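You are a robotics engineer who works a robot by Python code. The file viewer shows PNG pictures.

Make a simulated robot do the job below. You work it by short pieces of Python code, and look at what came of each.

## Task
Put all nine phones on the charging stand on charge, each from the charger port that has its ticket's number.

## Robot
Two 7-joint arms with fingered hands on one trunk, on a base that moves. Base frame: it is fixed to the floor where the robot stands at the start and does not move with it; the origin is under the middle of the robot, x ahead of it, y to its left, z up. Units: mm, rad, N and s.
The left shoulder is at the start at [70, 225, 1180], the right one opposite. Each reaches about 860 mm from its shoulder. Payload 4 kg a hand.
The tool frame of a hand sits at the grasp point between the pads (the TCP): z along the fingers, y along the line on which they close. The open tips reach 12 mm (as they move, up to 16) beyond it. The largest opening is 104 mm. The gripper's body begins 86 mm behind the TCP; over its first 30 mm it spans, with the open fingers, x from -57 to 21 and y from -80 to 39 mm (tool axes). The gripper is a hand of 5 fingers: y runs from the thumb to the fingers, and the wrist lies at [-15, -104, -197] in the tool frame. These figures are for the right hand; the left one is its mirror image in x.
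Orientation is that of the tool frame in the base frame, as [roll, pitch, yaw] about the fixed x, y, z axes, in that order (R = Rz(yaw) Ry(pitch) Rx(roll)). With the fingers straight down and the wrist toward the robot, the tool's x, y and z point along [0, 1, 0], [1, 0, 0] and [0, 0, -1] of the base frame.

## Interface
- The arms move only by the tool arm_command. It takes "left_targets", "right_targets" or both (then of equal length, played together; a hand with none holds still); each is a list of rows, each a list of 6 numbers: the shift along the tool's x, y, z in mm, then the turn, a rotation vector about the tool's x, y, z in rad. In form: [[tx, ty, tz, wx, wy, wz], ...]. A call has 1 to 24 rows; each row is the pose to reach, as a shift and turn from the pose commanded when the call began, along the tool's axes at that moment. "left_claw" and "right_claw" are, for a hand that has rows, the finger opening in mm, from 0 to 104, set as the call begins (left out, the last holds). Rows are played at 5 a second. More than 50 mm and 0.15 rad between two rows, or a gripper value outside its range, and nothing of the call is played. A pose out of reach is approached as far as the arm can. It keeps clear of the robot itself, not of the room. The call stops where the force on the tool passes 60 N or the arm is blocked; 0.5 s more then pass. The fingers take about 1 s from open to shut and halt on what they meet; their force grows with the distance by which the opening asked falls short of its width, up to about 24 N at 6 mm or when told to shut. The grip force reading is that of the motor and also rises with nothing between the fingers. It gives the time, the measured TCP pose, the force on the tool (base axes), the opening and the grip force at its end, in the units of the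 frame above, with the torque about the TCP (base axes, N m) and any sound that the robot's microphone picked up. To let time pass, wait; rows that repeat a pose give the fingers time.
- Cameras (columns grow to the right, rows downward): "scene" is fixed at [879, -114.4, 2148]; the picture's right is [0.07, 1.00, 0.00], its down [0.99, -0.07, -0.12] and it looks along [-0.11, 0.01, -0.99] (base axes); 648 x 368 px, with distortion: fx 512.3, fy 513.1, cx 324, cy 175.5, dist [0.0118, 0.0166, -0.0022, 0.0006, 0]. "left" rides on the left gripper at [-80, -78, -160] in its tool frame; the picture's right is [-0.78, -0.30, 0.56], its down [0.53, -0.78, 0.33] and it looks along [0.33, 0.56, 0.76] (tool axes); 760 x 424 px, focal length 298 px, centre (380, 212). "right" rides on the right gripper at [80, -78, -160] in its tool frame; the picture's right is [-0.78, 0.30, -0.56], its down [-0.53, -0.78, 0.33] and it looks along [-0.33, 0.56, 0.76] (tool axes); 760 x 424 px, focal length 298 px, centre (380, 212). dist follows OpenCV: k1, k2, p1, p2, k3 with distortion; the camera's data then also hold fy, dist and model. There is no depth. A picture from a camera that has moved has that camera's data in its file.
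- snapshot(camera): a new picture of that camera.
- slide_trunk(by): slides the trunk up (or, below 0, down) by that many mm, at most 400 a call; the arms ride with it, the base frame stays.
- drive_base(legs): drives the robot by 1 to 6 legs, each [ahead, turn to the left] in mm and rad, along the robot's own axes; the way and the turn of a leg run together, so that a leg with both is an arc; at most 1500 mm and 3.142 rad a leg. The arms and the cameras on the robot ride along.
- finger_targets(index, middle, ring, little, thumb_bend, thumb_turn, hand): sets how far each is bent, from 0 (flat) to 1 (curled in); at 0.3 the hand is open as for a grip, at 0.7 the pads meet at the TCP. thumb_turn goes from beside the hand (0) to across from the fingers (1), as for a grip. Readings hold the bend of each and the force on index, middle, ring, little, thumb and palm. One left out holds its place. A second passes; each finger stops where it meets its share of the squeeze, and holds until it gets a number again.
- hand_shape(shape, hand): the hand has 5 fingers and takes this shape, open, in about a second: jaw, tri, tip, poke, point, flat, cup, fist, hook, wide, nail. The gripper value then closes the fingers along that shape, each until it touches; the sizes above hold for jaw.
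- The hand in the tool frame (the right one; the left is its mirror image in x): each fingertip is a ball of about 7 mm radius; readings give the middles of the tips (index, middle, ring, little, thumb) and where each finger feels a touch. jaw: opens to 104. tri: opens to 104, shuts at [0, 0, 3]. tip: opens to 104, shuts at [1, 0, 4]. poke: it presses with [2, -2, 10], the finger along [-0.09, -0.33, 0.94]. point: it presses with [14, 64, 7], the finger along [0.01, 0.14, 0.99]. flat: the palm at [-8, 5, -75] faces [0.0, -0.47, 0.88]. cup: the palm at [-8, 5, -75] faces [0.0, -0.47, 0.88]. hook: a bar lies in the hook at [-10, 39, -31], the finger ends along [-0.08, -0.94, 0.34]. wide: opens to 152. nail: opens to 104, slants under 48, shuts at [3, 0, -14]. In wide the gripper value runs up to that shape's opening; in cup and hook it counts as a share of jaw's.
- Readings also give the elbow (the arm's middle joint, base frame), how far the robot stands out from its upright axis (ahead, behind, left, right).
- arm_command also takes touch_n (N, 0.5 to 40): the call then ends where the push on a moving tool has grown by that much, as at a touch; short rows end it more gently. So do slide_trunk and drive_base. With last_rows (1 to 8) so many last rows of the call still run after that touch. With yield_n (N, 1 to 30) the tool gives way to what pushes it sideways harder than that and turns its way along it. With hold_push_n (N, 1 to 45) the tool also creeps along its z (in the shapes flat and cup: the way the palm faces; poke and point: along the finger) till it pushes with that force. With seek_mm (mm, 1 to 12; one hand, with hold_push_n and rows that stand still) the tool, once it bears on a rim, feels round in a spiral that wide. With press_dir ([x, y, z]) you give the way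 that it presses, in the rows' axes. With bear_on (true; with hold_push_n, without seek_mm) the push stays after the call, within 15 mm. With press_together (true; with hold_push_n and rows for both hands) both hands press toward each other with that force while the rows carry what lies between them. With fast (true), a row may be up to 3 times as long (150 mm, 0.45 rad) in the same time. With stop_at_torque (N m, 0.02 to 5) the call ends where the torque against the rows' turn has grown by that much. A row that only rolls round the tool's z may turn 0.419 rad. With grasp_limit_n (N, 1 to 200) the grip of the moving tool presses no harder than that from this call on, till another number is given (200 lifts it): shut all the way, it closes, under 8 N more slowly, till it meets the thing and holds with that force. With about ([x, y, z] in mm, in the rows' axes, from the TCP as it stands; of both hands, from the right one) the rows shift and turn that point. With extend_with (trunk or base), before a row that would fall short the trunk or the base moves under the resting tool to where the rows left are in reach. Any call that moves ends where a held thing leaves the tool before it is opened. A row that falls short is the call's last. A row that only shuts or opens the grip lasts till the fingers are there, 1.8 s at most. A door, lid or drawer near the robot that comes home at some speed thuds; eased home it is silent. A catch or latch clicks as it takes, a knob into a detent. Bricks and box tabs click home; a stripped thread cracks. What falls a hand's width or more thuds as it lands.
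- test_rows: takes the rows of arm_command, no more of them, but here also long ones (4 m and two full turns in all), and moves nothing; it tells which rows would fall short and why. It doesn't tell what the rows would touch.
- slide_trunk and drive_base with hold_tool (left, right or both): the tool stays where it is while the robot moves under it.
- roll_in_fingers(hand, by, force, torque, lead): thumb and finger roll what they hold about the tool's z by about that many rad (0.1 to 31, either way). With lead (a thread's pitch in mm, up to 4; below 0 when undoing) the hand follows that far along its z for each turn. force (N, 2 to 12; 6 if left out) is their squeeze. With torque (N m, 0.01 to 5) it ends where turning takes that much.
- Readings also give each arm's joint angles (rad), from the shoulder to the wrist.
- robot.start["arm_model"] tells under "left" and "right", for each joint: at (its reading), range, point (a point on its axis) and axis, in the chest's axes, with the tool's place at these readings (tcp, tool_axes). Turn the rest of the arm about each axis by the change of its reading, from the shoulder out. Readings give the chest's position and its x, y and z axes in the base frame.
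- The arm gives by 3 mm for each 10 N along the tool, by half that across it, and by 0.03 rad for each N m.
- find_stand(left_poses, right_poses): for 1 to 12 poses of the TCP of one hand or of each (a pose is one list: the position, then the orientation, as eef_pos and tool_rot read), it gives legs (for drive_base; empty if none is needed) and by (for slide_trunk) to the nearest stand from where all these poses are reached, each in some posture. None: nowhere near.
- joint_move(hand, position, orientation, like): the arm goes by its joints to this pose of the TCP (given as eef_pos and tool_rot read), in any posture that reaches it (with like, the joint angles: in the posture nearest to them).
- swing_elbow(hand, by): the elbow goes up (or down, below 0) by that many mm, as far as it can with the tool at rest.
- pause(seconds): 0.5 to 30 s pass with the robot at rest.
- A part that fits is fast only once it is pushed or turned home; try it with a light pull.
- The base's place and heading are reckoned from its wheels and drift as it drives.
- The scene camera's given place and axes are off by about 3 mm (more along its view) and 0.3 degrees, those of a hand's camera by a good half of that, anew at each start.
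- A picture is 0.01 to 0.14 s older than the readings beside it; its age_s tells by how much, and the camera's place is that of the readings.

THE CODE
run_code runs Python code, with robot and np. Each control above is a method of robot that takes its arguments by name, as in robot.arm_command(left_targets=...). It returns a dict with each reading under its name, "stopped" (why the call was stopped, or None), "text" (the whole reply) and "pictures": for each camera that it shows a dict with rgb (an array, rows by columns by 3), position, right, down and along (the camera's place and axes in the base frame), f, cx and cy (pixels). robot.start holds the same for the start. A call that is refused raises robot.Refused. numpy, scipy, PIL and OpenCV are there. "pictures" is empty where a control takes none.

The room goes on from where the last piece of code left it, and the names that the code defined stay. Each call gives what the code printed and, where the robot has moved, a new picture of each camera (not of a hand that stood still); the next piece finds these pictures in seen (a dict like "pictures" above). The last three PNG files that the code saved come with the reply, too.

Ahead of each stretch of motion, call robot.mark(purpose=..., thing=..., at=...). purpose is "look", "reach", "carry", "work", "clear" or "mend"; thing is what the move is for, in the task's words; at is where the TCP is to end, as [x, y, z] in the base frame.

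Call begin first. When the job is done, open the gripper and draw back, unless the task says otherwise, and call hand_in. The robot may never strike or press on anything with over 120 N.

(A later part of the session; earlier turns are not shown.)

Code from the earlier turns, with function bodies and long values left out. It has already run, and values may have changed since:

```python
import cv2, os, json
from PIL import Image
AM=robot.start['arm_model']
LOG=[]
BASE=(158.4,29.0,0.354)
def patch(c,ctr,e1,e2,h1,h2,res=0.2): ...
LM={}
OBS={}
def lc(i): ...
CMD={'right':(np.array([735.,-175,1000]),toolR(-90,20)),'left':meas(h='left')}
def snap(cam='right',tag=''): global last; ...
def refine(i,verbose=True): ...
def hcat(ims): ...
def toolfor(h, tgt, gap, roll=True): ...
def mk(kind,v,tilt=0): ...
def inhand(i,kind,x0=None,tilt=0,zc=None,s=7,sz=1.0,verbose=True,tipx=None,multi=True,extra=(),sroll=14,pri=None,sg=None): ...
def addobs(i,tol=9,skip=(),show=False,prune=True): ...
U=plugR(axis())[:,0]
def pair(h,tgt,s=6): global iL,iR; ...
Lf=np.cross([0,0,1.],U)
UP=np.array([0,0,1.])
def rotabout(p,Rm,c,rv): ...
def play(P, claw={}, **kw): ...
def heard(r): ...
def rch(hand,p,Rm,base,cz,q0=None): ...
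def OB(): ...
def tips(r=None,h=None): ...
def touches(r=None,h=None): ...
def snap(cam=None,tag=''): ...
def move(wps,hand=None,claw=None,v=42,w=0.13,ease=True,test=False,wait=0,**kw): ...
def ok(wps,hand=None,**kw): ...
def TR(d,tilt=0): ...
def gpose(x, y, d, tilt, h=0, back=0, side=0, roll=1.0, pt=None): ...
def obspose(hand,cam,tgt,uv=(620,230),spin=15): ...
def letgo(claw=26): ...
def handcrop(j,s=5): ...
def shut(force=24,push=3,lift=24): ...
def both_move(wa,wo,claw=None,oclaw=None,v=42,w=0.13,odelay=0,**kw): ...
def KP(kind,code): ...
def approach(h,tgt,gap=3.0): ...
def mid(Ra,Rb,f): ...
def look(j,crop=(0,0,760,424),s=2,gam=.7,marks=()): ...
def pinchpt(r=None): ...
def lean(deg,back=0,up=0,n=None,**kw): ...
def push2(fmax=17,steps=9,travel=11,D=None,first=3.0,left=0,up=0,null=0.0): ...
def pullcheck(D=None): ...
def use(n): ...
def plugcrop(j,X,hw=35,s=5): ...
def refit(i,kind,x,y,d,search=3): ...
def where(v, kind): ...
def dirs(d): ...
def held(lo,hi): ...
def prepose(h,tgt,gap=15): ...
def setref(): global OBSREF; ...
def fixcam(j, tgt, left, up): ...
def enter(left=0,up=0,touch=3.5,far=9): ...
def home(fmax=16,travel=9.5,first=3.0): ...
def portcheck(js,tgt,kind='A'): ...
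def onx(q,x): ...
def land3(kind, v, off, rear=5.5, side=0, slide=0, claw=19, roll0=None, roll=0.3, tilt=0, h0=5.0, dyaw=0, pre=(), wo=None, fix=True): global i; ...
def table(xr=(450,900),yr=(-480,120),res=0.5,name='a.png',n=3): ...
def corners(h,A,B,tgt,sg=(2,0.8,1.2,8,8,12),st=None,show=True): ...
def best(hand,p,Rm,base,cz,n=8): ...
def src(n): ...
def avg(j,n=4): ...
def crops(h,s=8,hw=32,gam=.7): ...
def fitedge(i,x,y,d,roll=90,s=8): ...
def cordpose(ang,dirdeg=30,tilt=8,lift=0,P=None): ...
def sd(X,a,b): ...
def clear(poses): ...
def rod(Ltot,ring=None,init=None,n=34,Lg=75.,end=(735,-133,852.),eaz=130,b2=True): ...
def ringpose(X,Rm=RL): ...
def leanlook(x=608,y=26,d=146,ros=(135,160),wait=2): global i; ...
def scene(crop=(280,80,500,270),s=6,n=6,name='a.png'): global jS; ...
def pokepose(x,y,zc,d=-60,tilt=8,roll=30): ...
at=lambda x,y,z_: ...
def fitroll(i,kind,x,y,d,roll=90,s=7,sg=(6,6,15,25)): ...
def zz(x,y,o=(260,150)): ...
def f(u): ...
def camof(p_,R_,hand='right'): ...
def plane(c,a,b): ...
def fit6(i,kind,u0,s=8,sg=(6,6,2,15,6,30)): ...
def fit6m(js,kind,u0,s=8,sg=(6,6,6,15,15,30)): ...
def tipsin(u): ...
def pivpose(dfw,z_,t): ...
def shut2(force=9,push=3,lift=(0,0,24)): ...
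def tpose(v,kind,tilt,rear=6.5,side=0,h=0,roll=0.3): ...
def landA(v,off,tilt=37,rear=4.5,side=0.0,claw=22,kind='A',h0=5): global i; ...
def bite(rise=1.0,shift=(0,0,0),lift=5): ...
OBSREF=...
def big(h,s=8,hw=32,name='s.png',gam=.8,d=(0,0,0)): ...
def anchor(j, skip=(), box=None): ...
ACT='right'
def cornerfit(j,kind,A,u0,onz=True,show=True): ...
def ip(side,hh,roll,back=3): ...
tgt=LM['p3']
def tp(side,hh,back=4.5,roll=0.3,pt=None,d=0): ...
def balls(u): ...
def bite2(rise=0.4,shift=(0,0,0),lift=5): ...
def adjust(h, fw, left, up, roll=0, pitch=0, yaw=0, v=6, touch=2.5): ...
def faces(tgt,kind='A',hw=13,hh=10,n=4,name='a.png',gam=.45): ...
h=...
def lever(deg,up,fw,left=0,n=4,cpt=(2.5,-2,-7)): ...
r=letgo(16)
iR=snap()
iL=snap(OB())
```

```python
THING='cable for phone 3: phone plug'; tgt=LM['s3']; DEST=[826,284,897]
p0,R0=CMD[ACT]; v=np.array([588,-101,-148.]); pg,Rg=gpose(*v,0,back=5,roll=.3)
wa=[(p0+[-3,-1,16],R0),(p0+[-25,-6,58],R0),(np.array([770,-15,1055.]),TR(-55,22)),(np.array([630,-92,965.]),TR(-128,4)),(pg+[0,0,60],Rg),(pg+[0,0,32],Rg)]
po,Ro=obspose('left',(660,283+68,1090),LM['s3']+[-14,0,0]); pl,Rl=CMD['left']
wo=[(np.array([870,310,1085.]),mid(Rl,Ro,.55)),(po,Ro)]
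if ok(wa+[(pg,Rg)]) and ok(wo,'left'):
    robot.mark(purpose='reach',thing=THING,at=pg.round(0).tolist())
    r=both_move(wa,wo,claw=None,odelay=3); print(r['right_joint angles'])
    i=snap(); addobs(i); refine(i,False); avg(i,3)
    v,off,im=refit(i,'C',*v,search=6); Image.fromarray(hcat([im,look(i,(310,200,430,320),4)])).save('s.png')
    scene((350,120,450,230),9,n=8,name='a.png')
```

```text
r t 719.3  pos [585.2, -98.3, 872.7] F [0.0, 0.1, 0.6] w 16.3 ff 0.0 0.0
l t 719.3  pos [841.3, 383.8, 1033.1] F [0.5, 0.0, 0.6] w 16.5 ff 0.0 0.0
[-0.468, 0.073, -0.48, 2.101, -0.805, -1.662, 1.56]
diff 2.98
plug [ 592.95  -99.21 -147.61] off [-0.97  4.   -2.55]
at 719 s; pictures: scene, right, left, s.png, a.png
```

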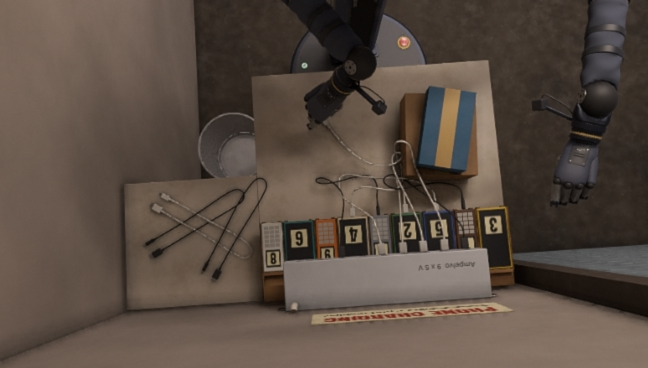

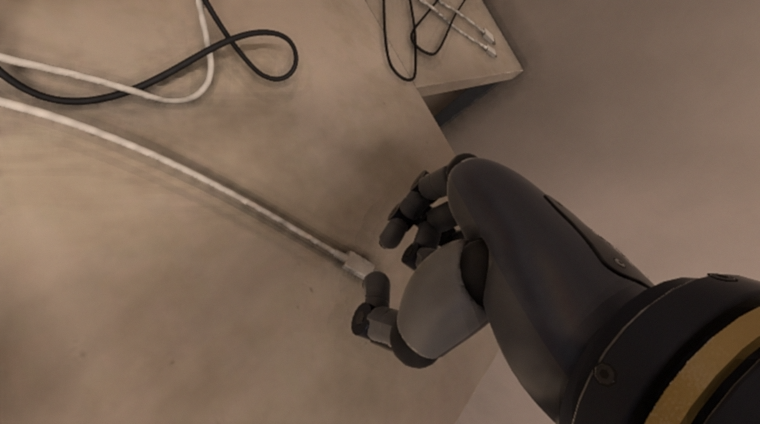

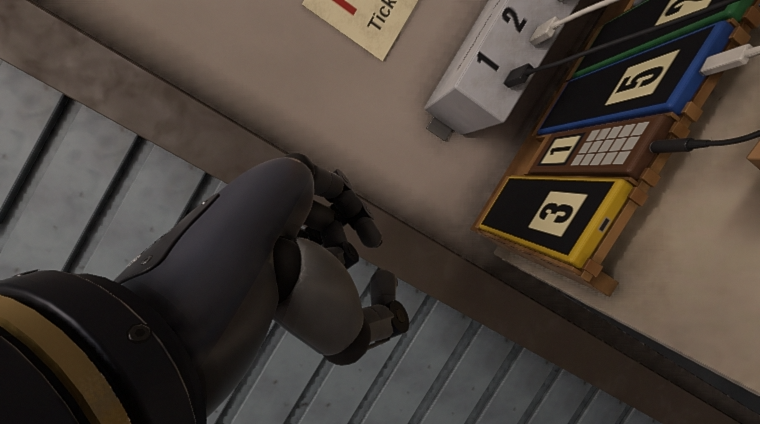

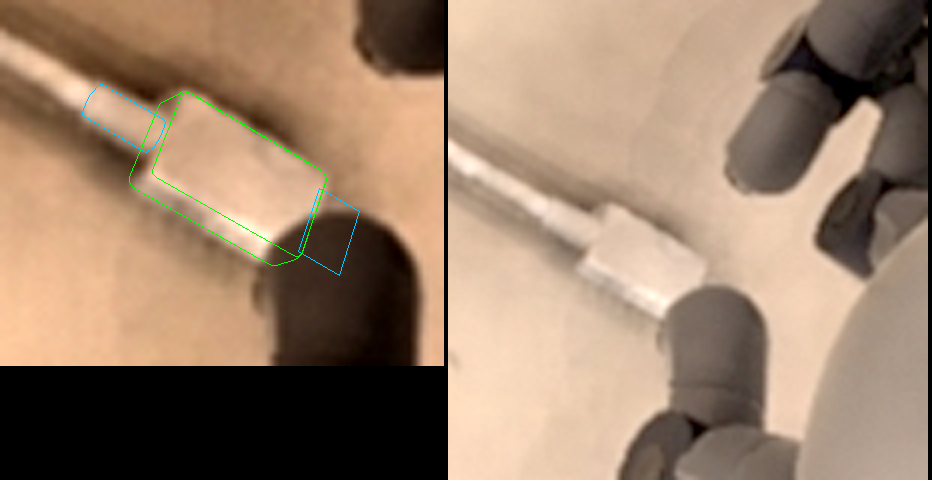

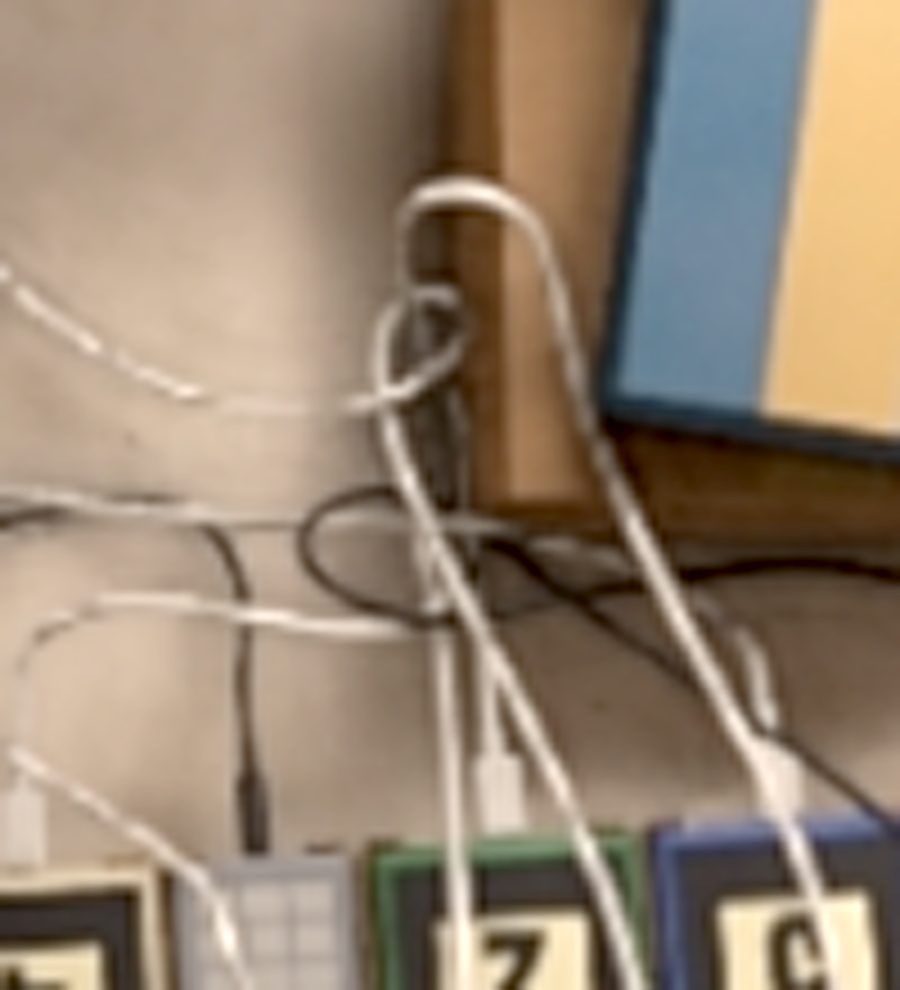

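```python
v,off=land3('C',v,off,rear=5.8,claw=19,h0=6.5)
```

```text
r t 720.9  pos [592.8, -102.6, 848.7] F [0.0, 0.8, -0.7] w 18.8 ff 0.0 0.1
plug [ 591.93  -98.9  -147.58] off [-1.94  3.53 -1.74]
pads from rear, side, height [ 7.6  2.  12.5]
r t 722.1 stopped in row 3 touch pos [594.7, -101.5, 842.9] F [-0.2, 0.7, 2.3] w 18.7 ff 1.2 0.3
tips [  2.8  17.2 -13.8] [  1.6 -16.2 -14.5]
touch [(0, [7.5, 11.9, -7.1], [607, -107, 850])]
plug [ 592.81  -98.57 -147.13] off [-0.27  3.86 -1.46]
pads from rear, side, height [5.5 2.4 5.9]
hand dir -147.8
at 722 s; pictures: scene, right, s.png
```

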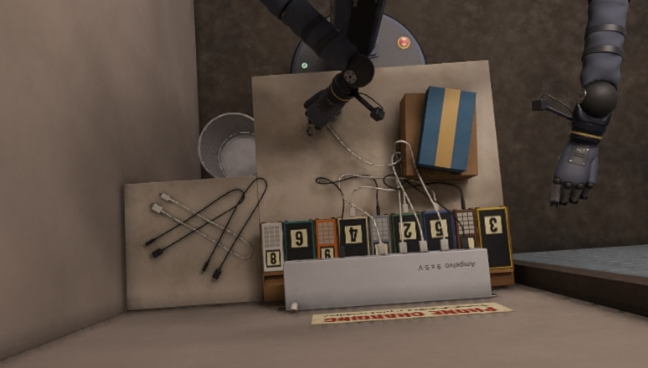

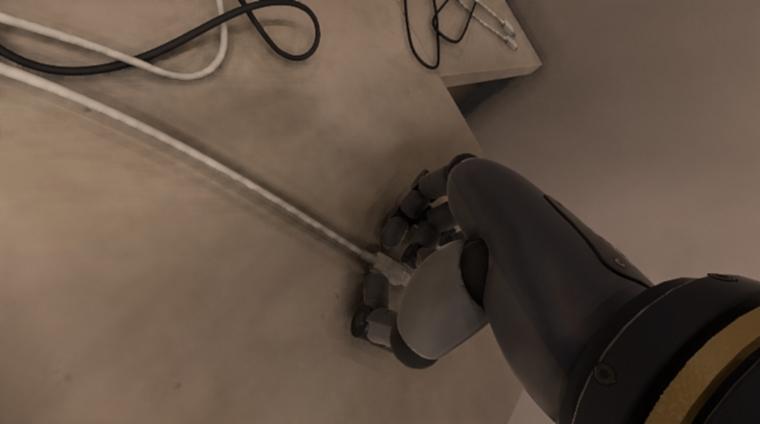

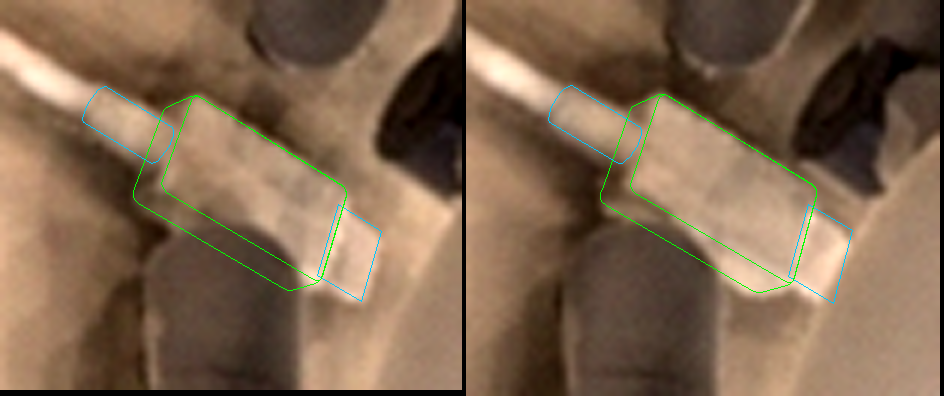

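```python
ic=shut(22); h=inhand(ic,'C',x0=[-2,-.5,-9.5,0,0,0]); Image.fromarray(h['im']).save('t.png')
```

```text
r t 722.8  pos [594.3, -101.4, 842.7] F [0.8, -0.9, 2.7] w 19.8 ff 2.2 0.4
r t 723.7  pos [594.2, -101.7, 841.8] F [0.6, -1.1, 1.8] w 11.7 ff 2.0 0.6
tips [  2.7  10.2 -13.4] [  1.2 -13.3 -14.8]
r t 724.6  pos [595.5, -101.2, 842.9] F [0.7, 0.4, 3.8] w 7.3 ff 21.8 18.5
tips [  3.4  10.4 -13.7] [  3.6 -13.1 -15.8]
r t 725.8  pos [594.9, -101.2, 866.0] F [0.2, 0.4, 0.2] w 6.4 ff 17.8 17.8
tips [  3.1  10.4 -12.3] [  2.1 -13.8 -15.6]
touch [(0, [-0.2, 5.2, -8.8], [598, -106, 875]), (4, [-1.4, -6.7, -9.1], [590, -96, 875])]
inhand 1048 [-4.24 -1.7  -7.3  10.57  3.36  4.91] prior [ 2.6  -1.3  -8.75] tip [-20.67   1.37  -8.28] cost 121
at 726 s; pictures: scene, right, s.png, t.png
```

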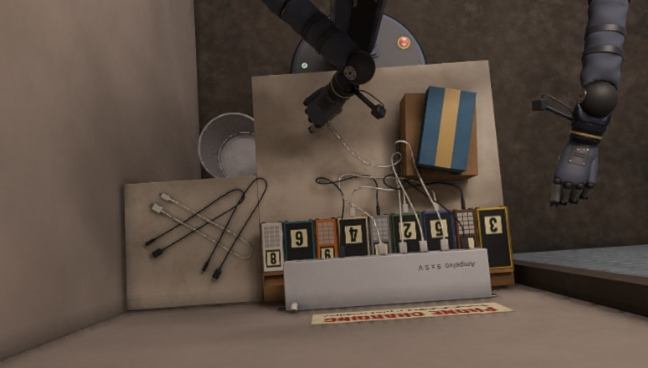

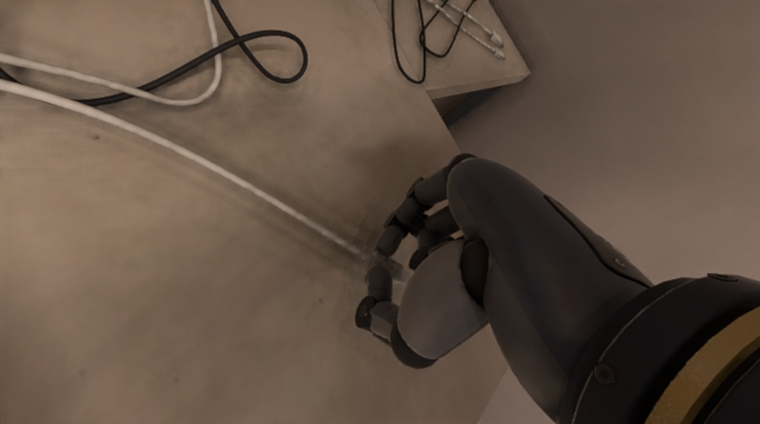

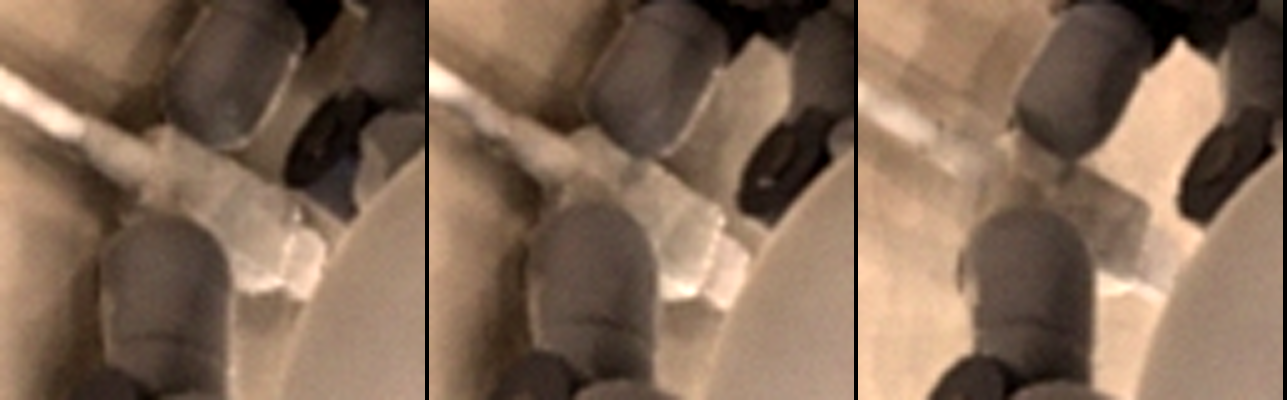

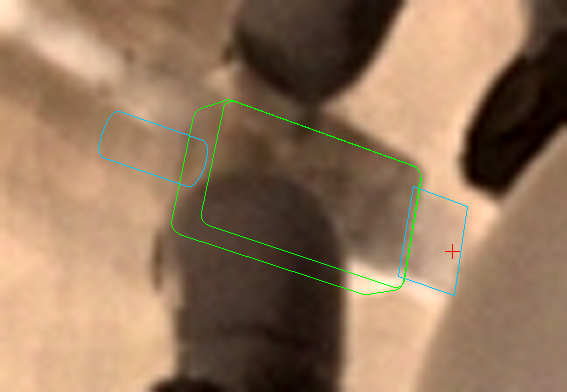

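```python
setref(); print([k[1] for k in OBS if k[0]==OBSREF])
h=mk('C',[-3,-1,-8.5,0,0,0],0); pp,Rp_=toolfor(h,tgt,14); print(pp)
wa=[(np.array([603,-96,905.]),TR(-143,8)),(np.array([660,-85,985.]),TR(-108,25)),(np.array([740,-20,1060.]),TR(-60,32)),(np.array([795,85,1072.]),TR(-10,32)),(np.array([818,190,1040.]),TR(12,22)),(np.array([824,280,975.]),TR(12,8)),(pp+[-2,4,22],Rp_),(pp,Rp_)]
print(ok(wa))
robot.mark(purpose='carry',thing=THING,at=pp.round(0).tolist())
r=move(wa[:5],v=28,w=0.12); tips(); touches(); ja=snap()
Image.fromarray(hcat([handcrop(ic),handcrop(ja)])).save('t.png'); scene((350,120,480,240),8,n=6,name='a.png')
```

```text
pic 1049 ['t5', 't1', 't3'] shift [ 3.   2.  -0.3] rot [-0.7  0.1 -1.2] rms 0.22
['t5', 't1', 't3']
[811.75 285.07 898.15]
True
r t 732.2  pos [818.5, 189.4, 1037.6] F [-0.1, -0.4, 1.3] w 5.9 ff 19.3 19.4
tips [  3.3   9.1 -13.1] [  2.2 -13.  -14.7]
touch [(0, [0.4, 3.2, -8.0], [815, 192, 1045]), (4, [-0.8, -8.6, -10.3], [817, 180, 1047])]
at 733 s; pictures: scene, right, t.png, a.png
```

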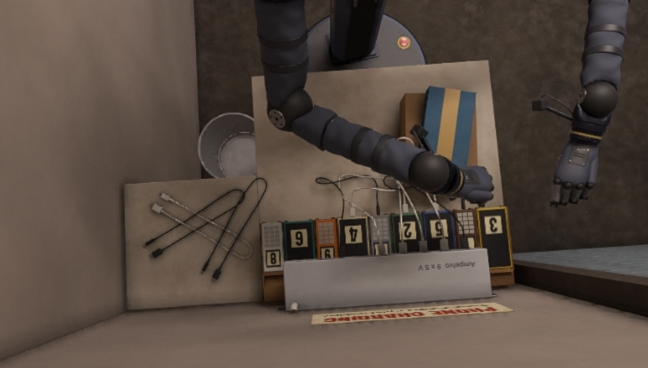

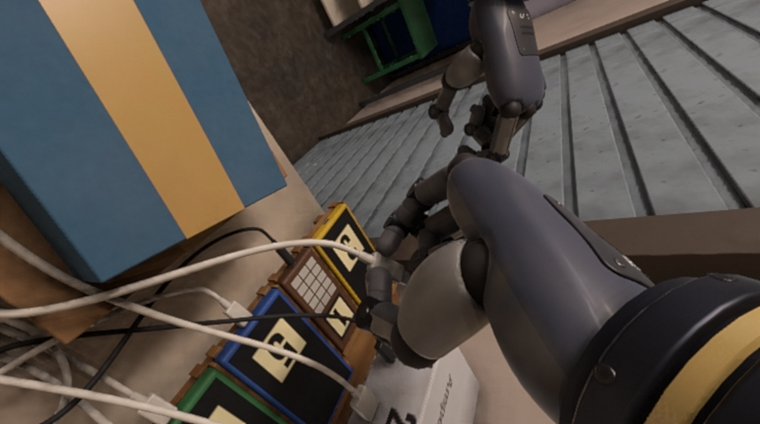

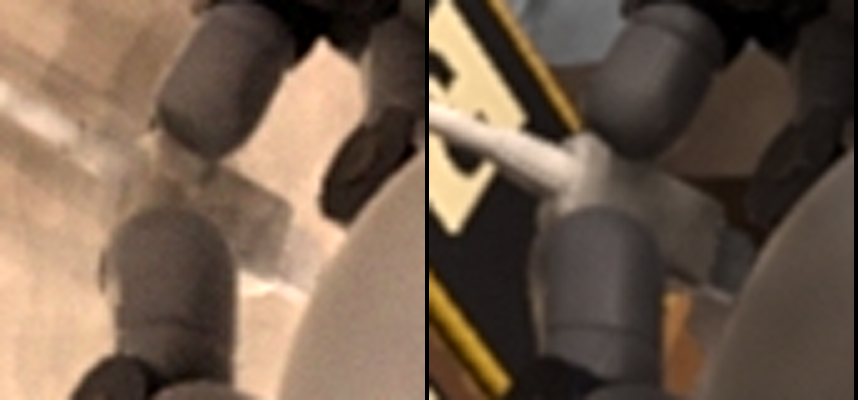

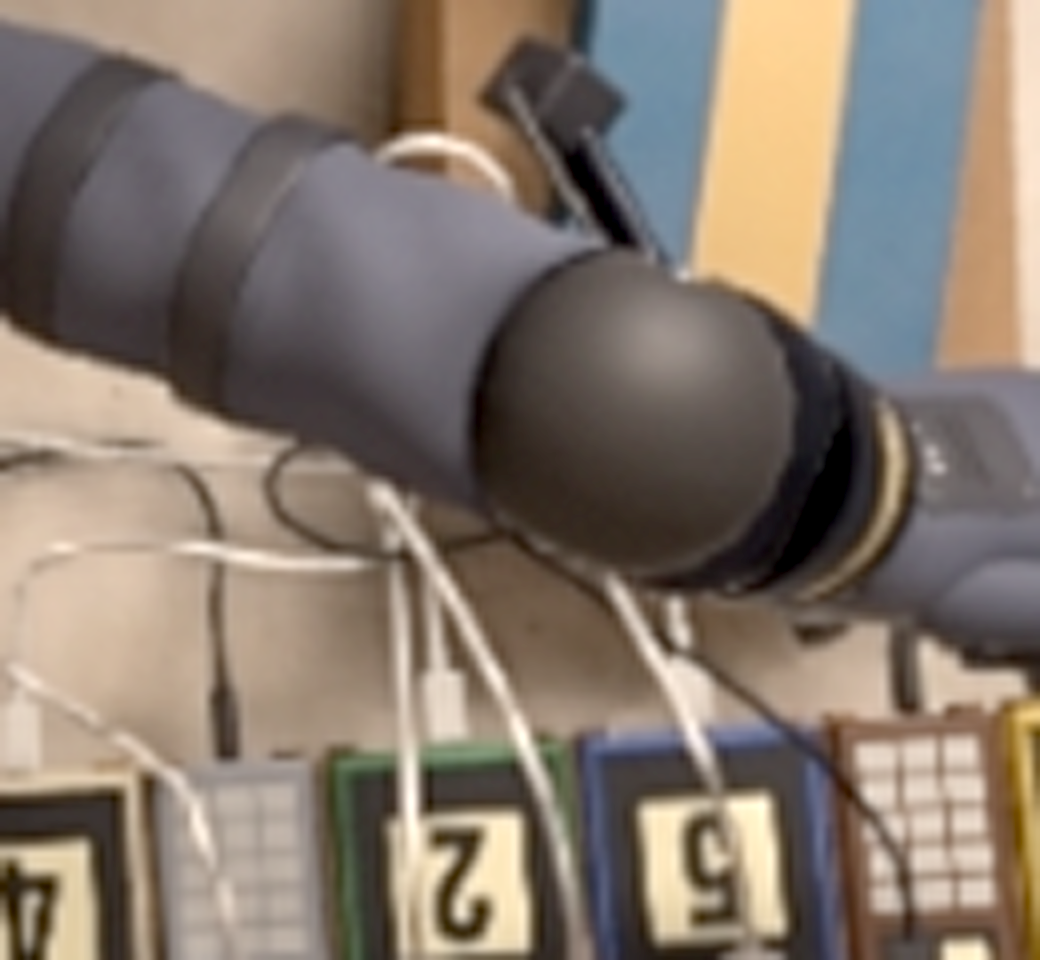

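```python
r=move([(np.array([822,250,1000.]),TR(14,12)),(np.array([820,286,962.]),TR(14,4))],v=14,w=0.08); tips(); touches(); jb=snap()
Image.fromarray(hcat([handcrop(ja),handcrop(jb)])).save('t.png')
```

```text
r t 735.3  pos [819.0, 284.8, 960.5] F [-0.4, -0.7, -0.3] w 5.9 ff 19.0 19.5
tips [  3.3   9.1 -13.1] [  2.2 -13.  -14.7]
touch [(0, [0.0, 5.0, -7.7], [817, 289, 968]), (4, [-1.5, -7.9, -10.1], [822, 277, 971])]
at 735 s; pictures: scene, right, t.png
```

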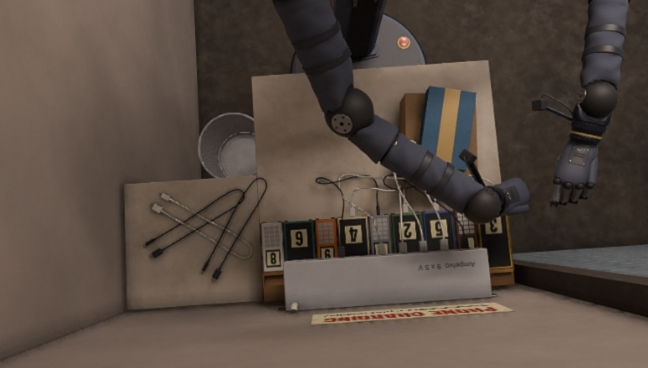

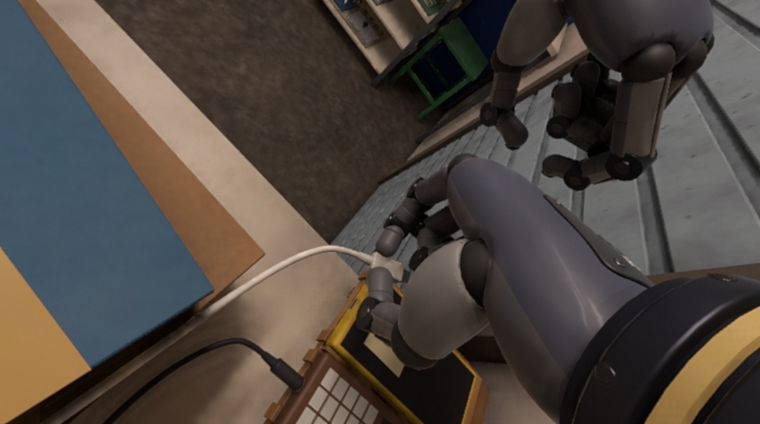

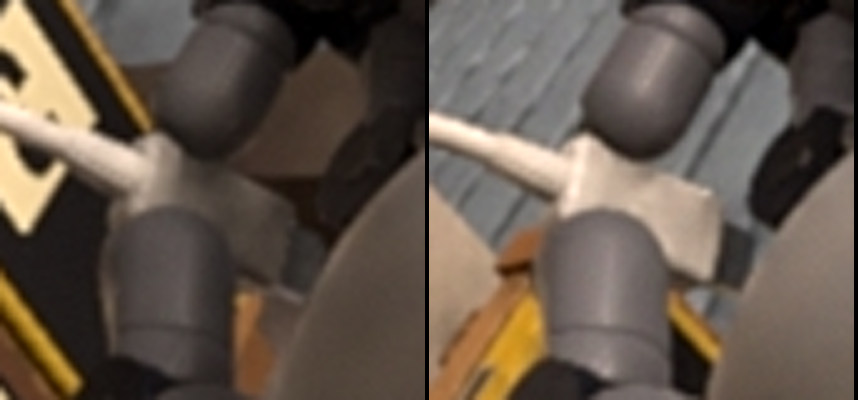

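```python
r=move([(pp+[-1,3,25],mid(CMD[ACT][1],Rp_,.7)),(pp+[0,0,0],Rp_)],v=12,w=0.07); tips(); touches()
iR=snap(); iL=snap(OB()); addobs(iR); refine(iR,False); anchor(iL); print([k[1] for k in OBS if k[0]==iR],LOG[iL].get('anch')); big(h,d=(6,0,0),hw=32); faces(tgt,'C')
```

```text
r t 737.1  pos [812.4, 283.6, 896.0] F [0.0, -0.5, 0.7] w 5.8 ff 17.6 18.2
tips [  3.3   9.1 -13.1] [  2.2 -13.  -14.7]
touch [(0, [0.5, 4.4, -8.4], [812, 288, 904]), (4, [-0.5, -8.0, -10.5], [813, 276, 907])]
[] (2, array([-0., -0.,  0.]))
at 737 s; pictures: scene, right, s.png, a.png
```

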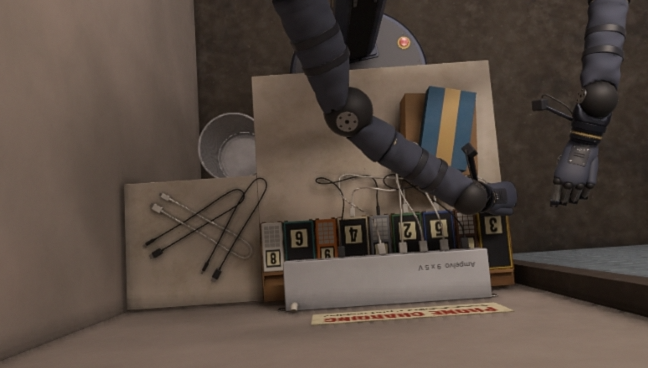

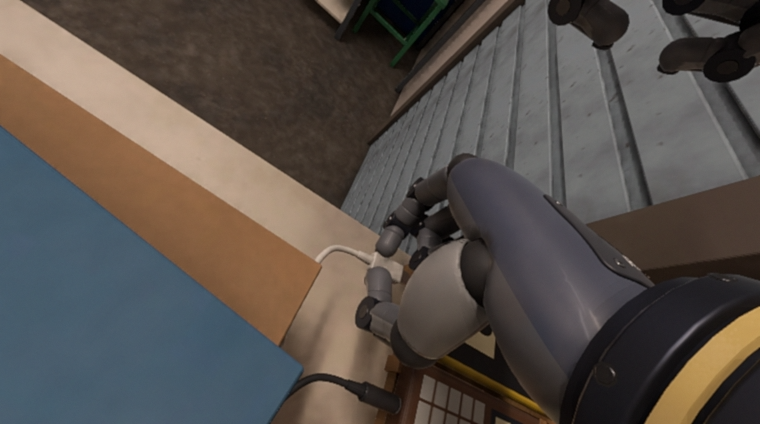

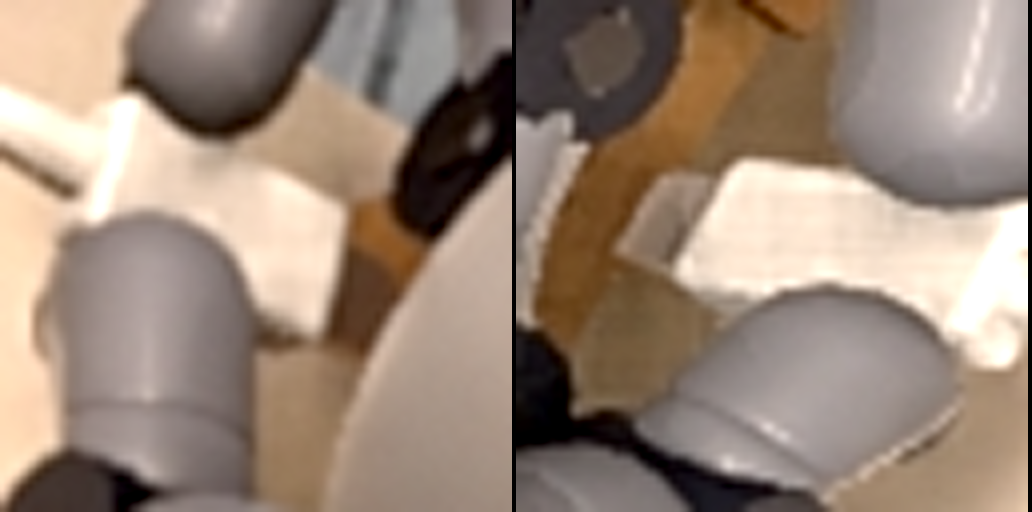

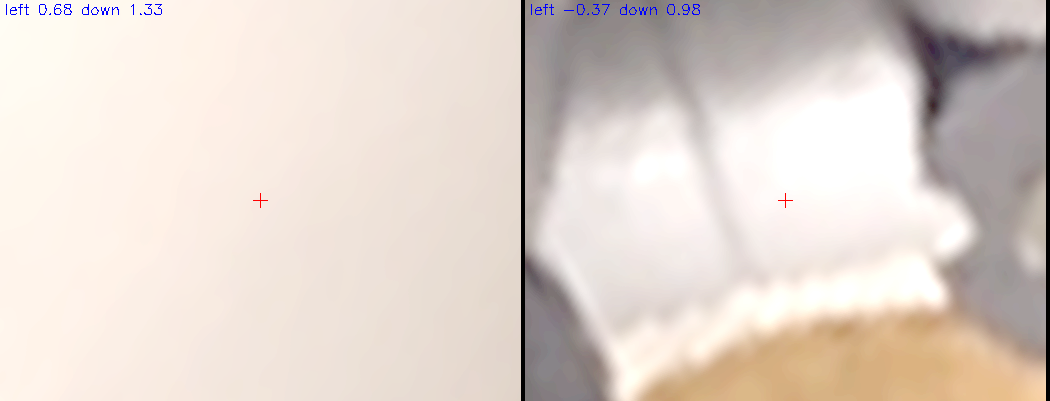

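```python
h=corners(h,{'FL':(345,208),'FR':(323,335),'RL':(133,95),'RR':(88,220,2)},{'FR':(740,160),'FL':(675,268),'TR':(665,175),'TL':(617,250),'RL':(950,330,1.5),'RLb':(1000,365,1.5),'RR':(1020,205,1.5)},tgt,sg=(2,.8,1.5,8,10,12))
c=lc(OBSREF); im,X=patch(c,tgt,[0,-1,0],[0,0,-1],13,10,.05); g=im.astype(float); im=(255*np.clip(g/np.percentile(g,98),0,1)**0.75).astype(np.uint8).copy(); cv2.rectangle(im,(260-83,200-26),(260+83,200+26),(255,0,0),1); Image.fromarray(im).save('a.png')
```

```text
corners [-3.15 -0.89 -8.38  2.31  3.05 -0.7 ] tool shift [ 0.45 -1.95 -1.03] tip [-19.85  -0.22  -9.27] res 0.7
tip vs socket (in,left,up) [-10.8  -1.6  -3.4] roll,pitch-up,yaw [-0.9  3.1  2.1]
at 737 s; pictures: o.png, a.png
```

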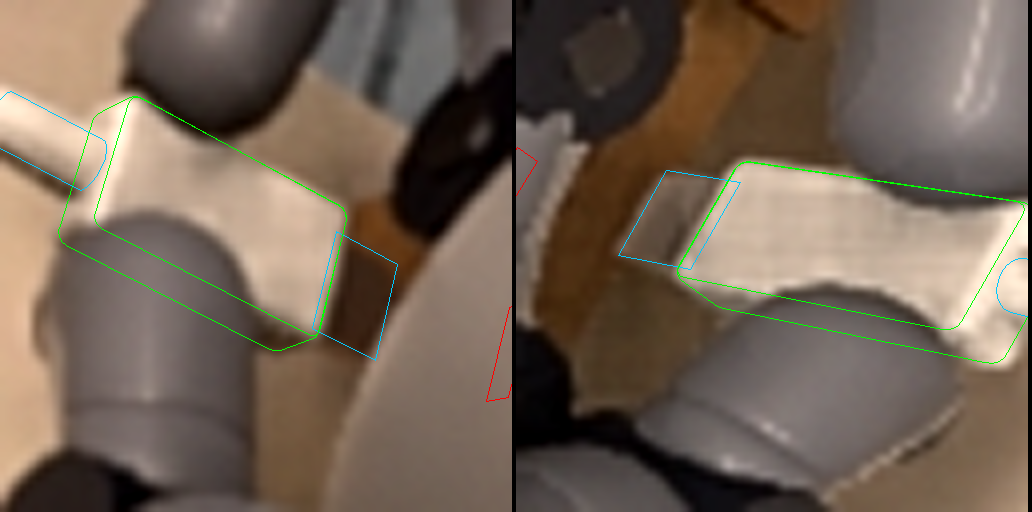

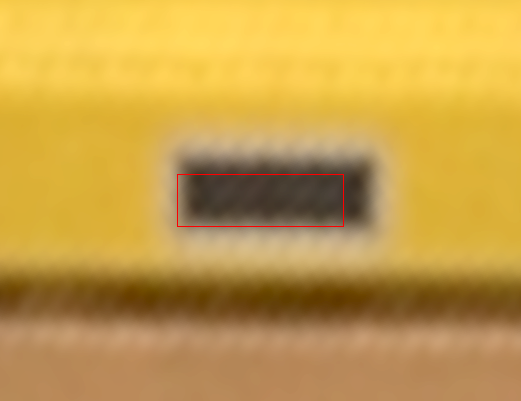

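```python
tgt=LM['s3']+[0,-0.8,0.45]
robot.mark(purpose='work',thing=THING,at=[830,284,898])
r=adjust(h,7.5,0.6,3.2,v=4,touch=2); touches(); pair(h,tgt)
```

```text
r t 738.6  pos [820.0, 285.8, 900.5] F [0.1, 0.0, -1.0] w 5.8 ff 17.5 18.2
tips [  3.3   9.1 -13.1] [  2.2 -13.  -14.7]
touch [(0, [0.3, 4.2, -7.4], [820, 290, 908]), (4, [-0.4, -8.1, -10.1], [820, 278, 911])]
tool [821.89 285.48 899.36] cmd [819.26 285.63 901.35]
tip vs socket (in,left,up) [-3.8  2.   1.6] roll,pitch-up,yaw [-1.   3.1  2. ]
at 739 s; pictures: scene, right, s.png
```

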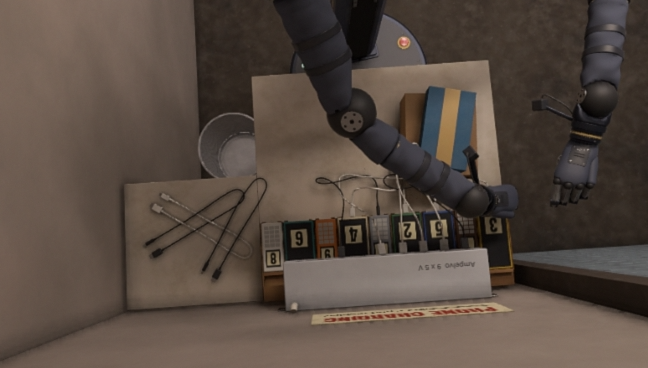

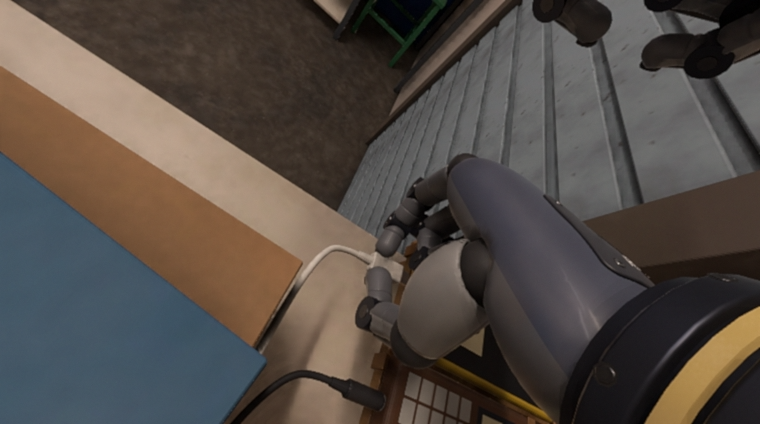

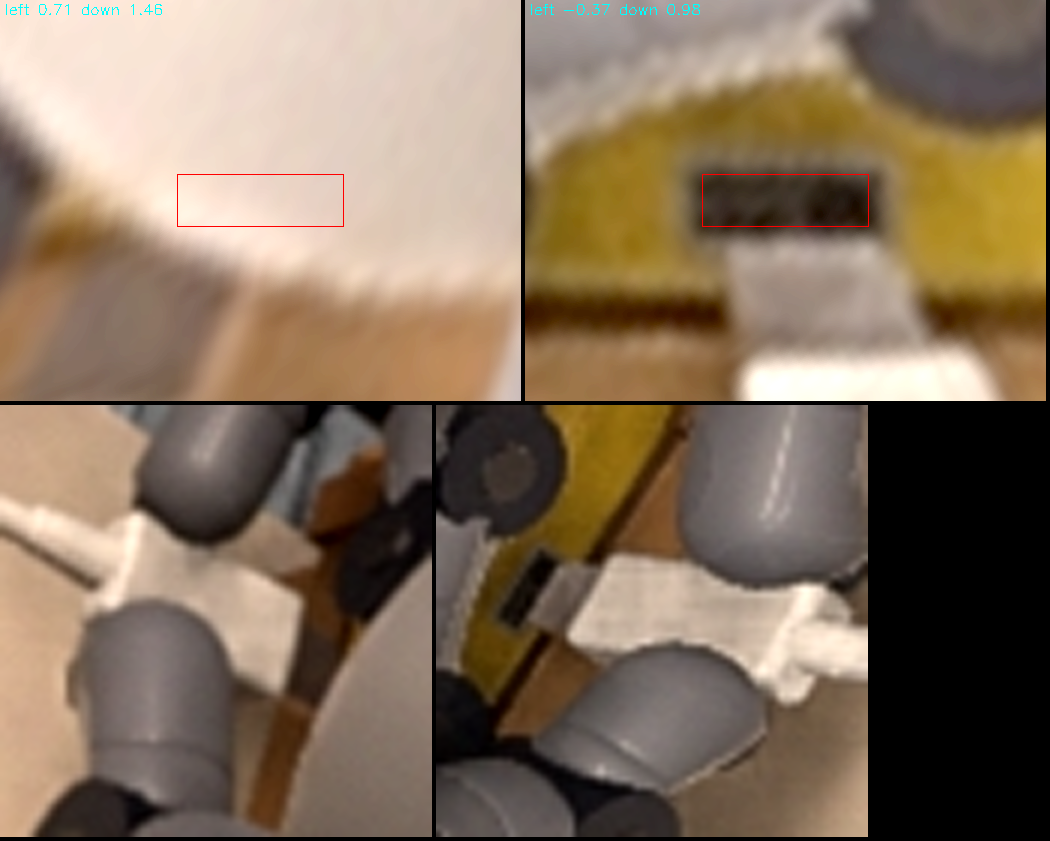

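```python
r=enter(-0.5,-0.6,touch=2.5,far=8); touches(); pair(h,tgt)
```

```text
r t 740.4  pos [827.5, 284.5, 897.4] F [0.4, -0.3, 1.3] w 6.3 ff 17.6 18.5
tips [  3.6   8.9 -13.4] [  3.9 -13.  -14. ]
in 7.5
touch [(0, [1.0, 4.7, -9.3], [827, 289, 907]), (4, [1.5, -7.6, -8.3], [826, 277, 906])]
tool [829.39 285.25 898.11] cmd [827.25 285.08 900.75]
tip vs socket (in,left,up) [3.7 1.7 0.3] roll,pitch-up,yaw [-0.8  3.1  1.9]
at 740 s; pictures: scene, right, s.png
```

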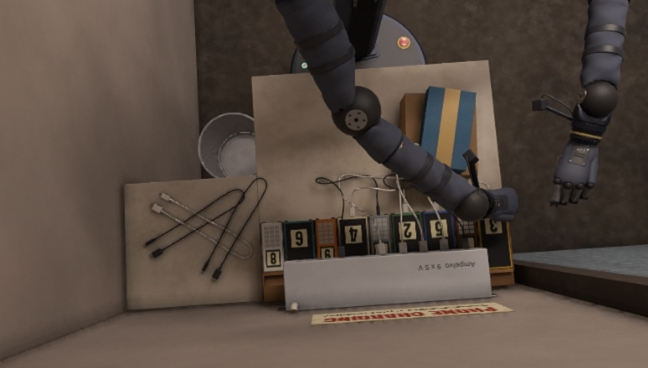

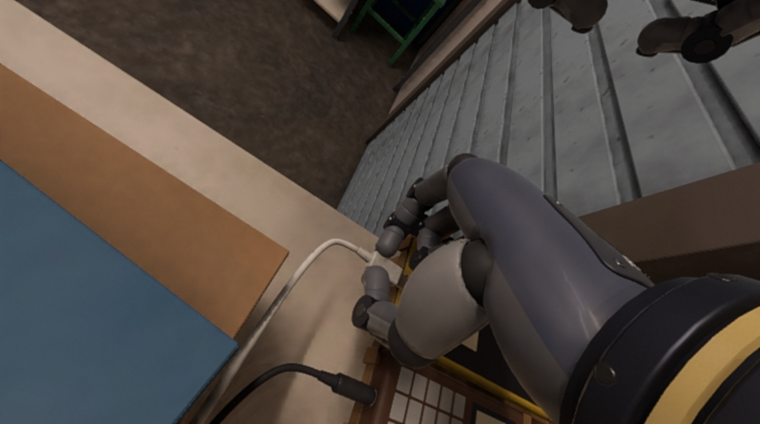

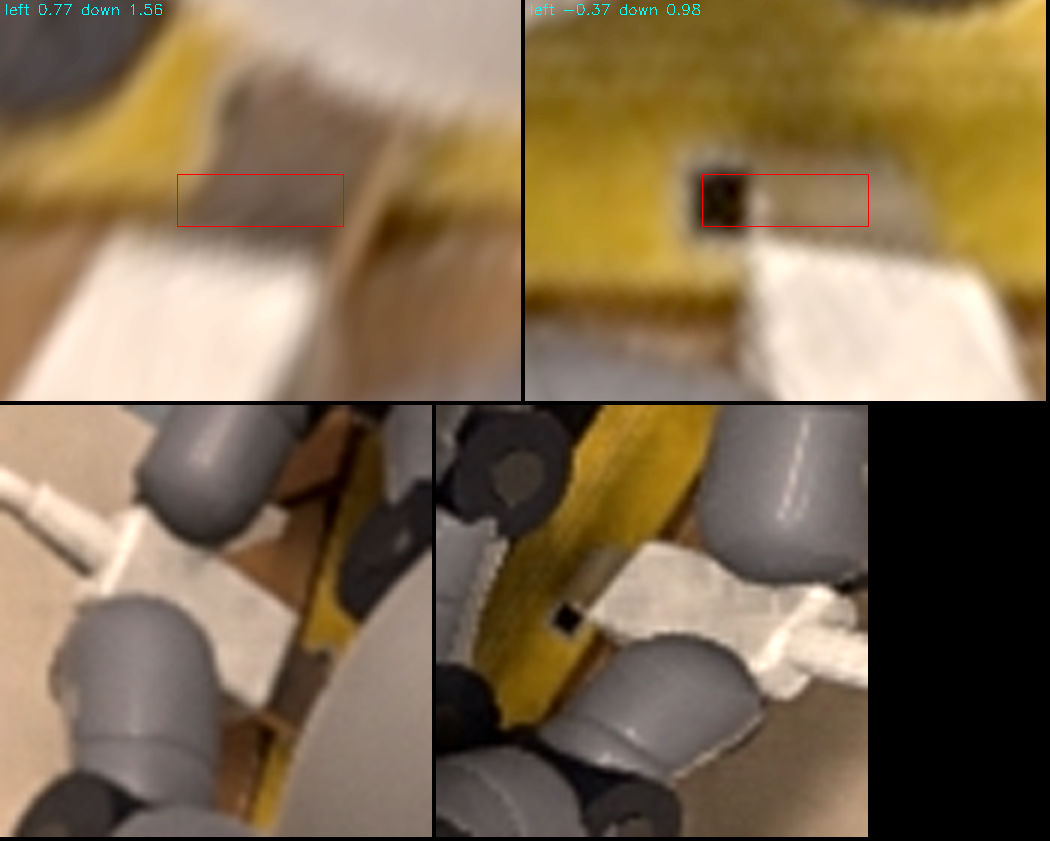

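```python
big(h,d=(4,0,0),hw=32)
```

```text
at 740 s; pictures: s.png
```

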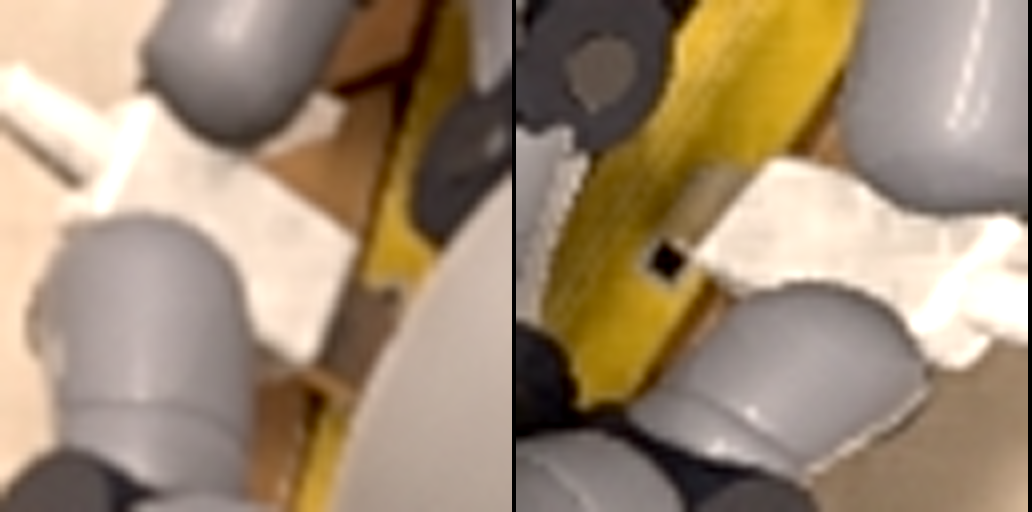

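```python
h=corners(h,{'FL':(360,243),'FR':(308,368),'RL':(147,95),'RR':(95,212,2),'TL':(405,290,2)},{'FR':(778,157),'FL':(698,258),'TR':(705,168,1.5),'TL':(655,235,2),'RL':(918,335,1.5),'RLb':(962,368,1.5),'RR':(1010,215,1.5)},tgt,sg=(2,.8,1.5,10,10,12))
```

```text
corners [-2.54 -1.56 -8.04 -4.53  2.95  3.3 ] tool shift [-1.08 -1.79 -1.2 ] tip [-19.2   -2.88  -8.91] res 0.7
tip vs socket (in,left,up) [ 2.  -2.7 -1.3] roll,pitch-up,yaw [ 3.2  3.  -5. ]
at 740 s; pictures: o.png
```

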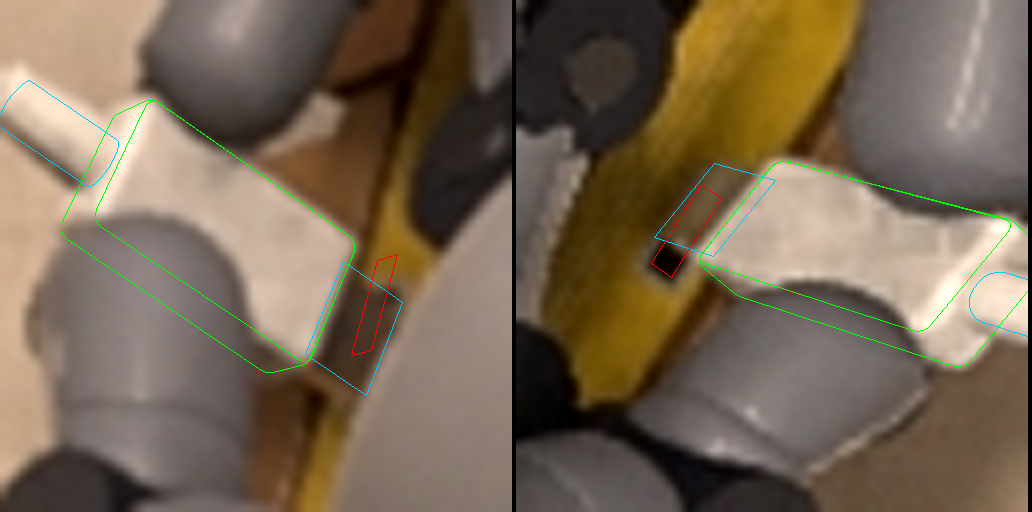

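```python
p0,R0=CMD[ACT]; c=p0+R0@h['tip']; p1,R1=rotabout(p0,R0,c,np.radians(-2.5*U+3*UP)); d=2.0*Lf-0.9*UP
r=play({ACT:[(p0-1.5*U,R0),((p0+p1)/2-1.6*U+d*.6,mid(R0,R1,.5)),(p1-1.3*U+d,R1)]}); tips(); touches(); pair(h,tgt)
```

```text
r t 741.3  pos [825.7, 284.5, 897.5] F [-0.1, -0.3, 0.3] w 6.3 ff 17.7 18.5
tips [  3.6   8.9 -13.4] [  3.9 -13.  -14. ]
touch [(0, [2.1, 4.2, -9.2], [823, 289, 907]), (4, [1.8, -8.4, -8.6], [824, 276, 906])]
tool [826.81 287.1  897.15] cmd [825.84 285.69 899.75]
tip vs socket (in,left,up) [ 0.6  2.2 -1. ] roll,pitch-up,yaw [ 0.8  3.  -2.1]
at 741 s; pictures: scene, s.png
```

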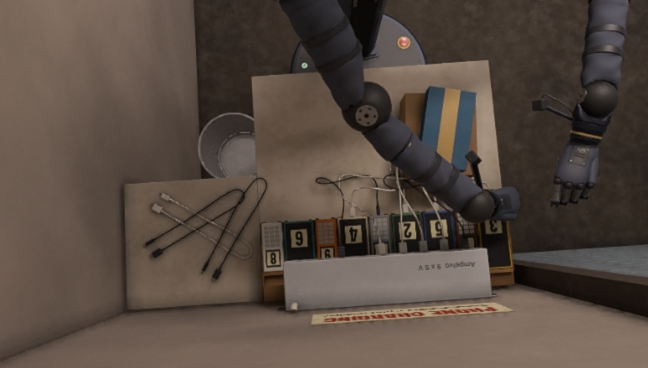

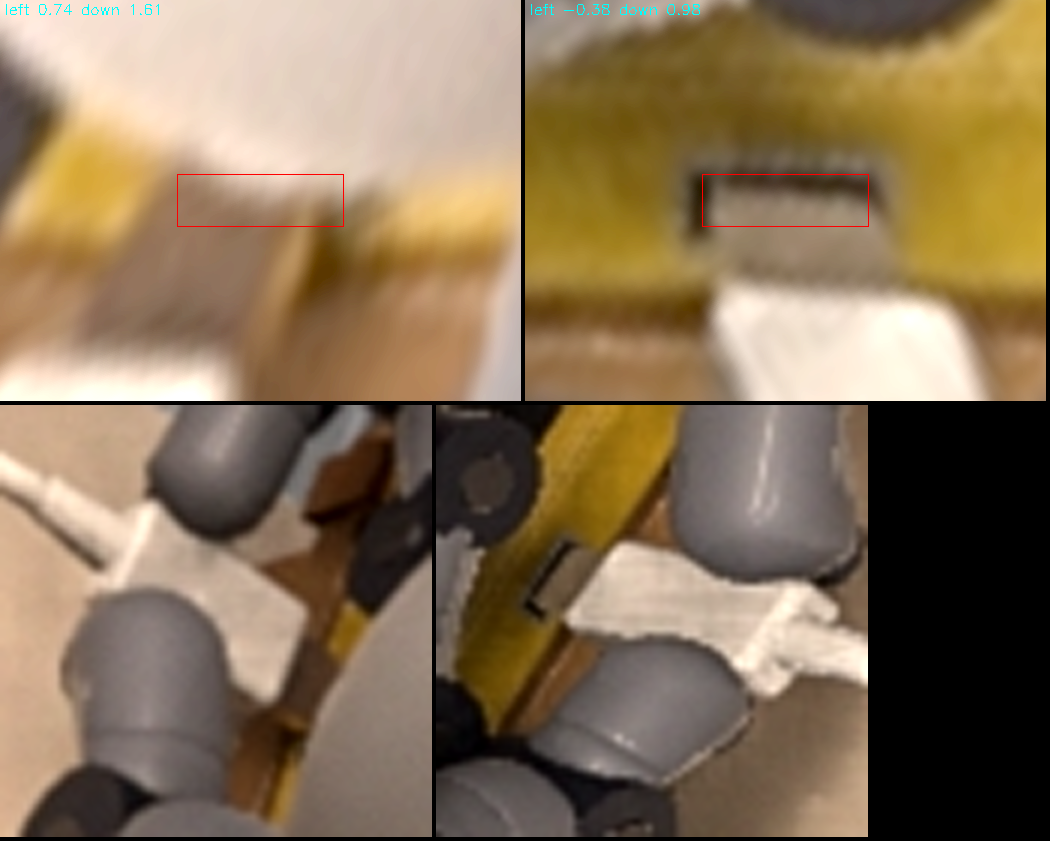

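```python
r=enter(0,-0.3,touch=3.5,far=6); print(heard(r)); touches(); pair(h,tgt)
```

```text
r t 743.1 stopped in row 5 touch pos [828.5, 286.3, 897.3] F [-1.3, -1.9, 0.3] w 5.6 ff 17.3 18.7
tips [  3.6   8.9 -13.4] [  3.9 -13.  -14. ]
in 2.8
[]
touch [(0, [0.5, 4.4, -8.8], [828, 291, 906]), (4, [1.2, -7.3, -9.2], [828, 279, 907])]
tool [832.68 286.55 896.92] cmd [828.5  285.68 899.45]
tip vs socket (in,left,up) [ 6.5  1.7 -1.2] roll,pitch-up,yaw [ 0.8  3.  -2.1]
at 743 s; pictures: scene, right, s.png
```

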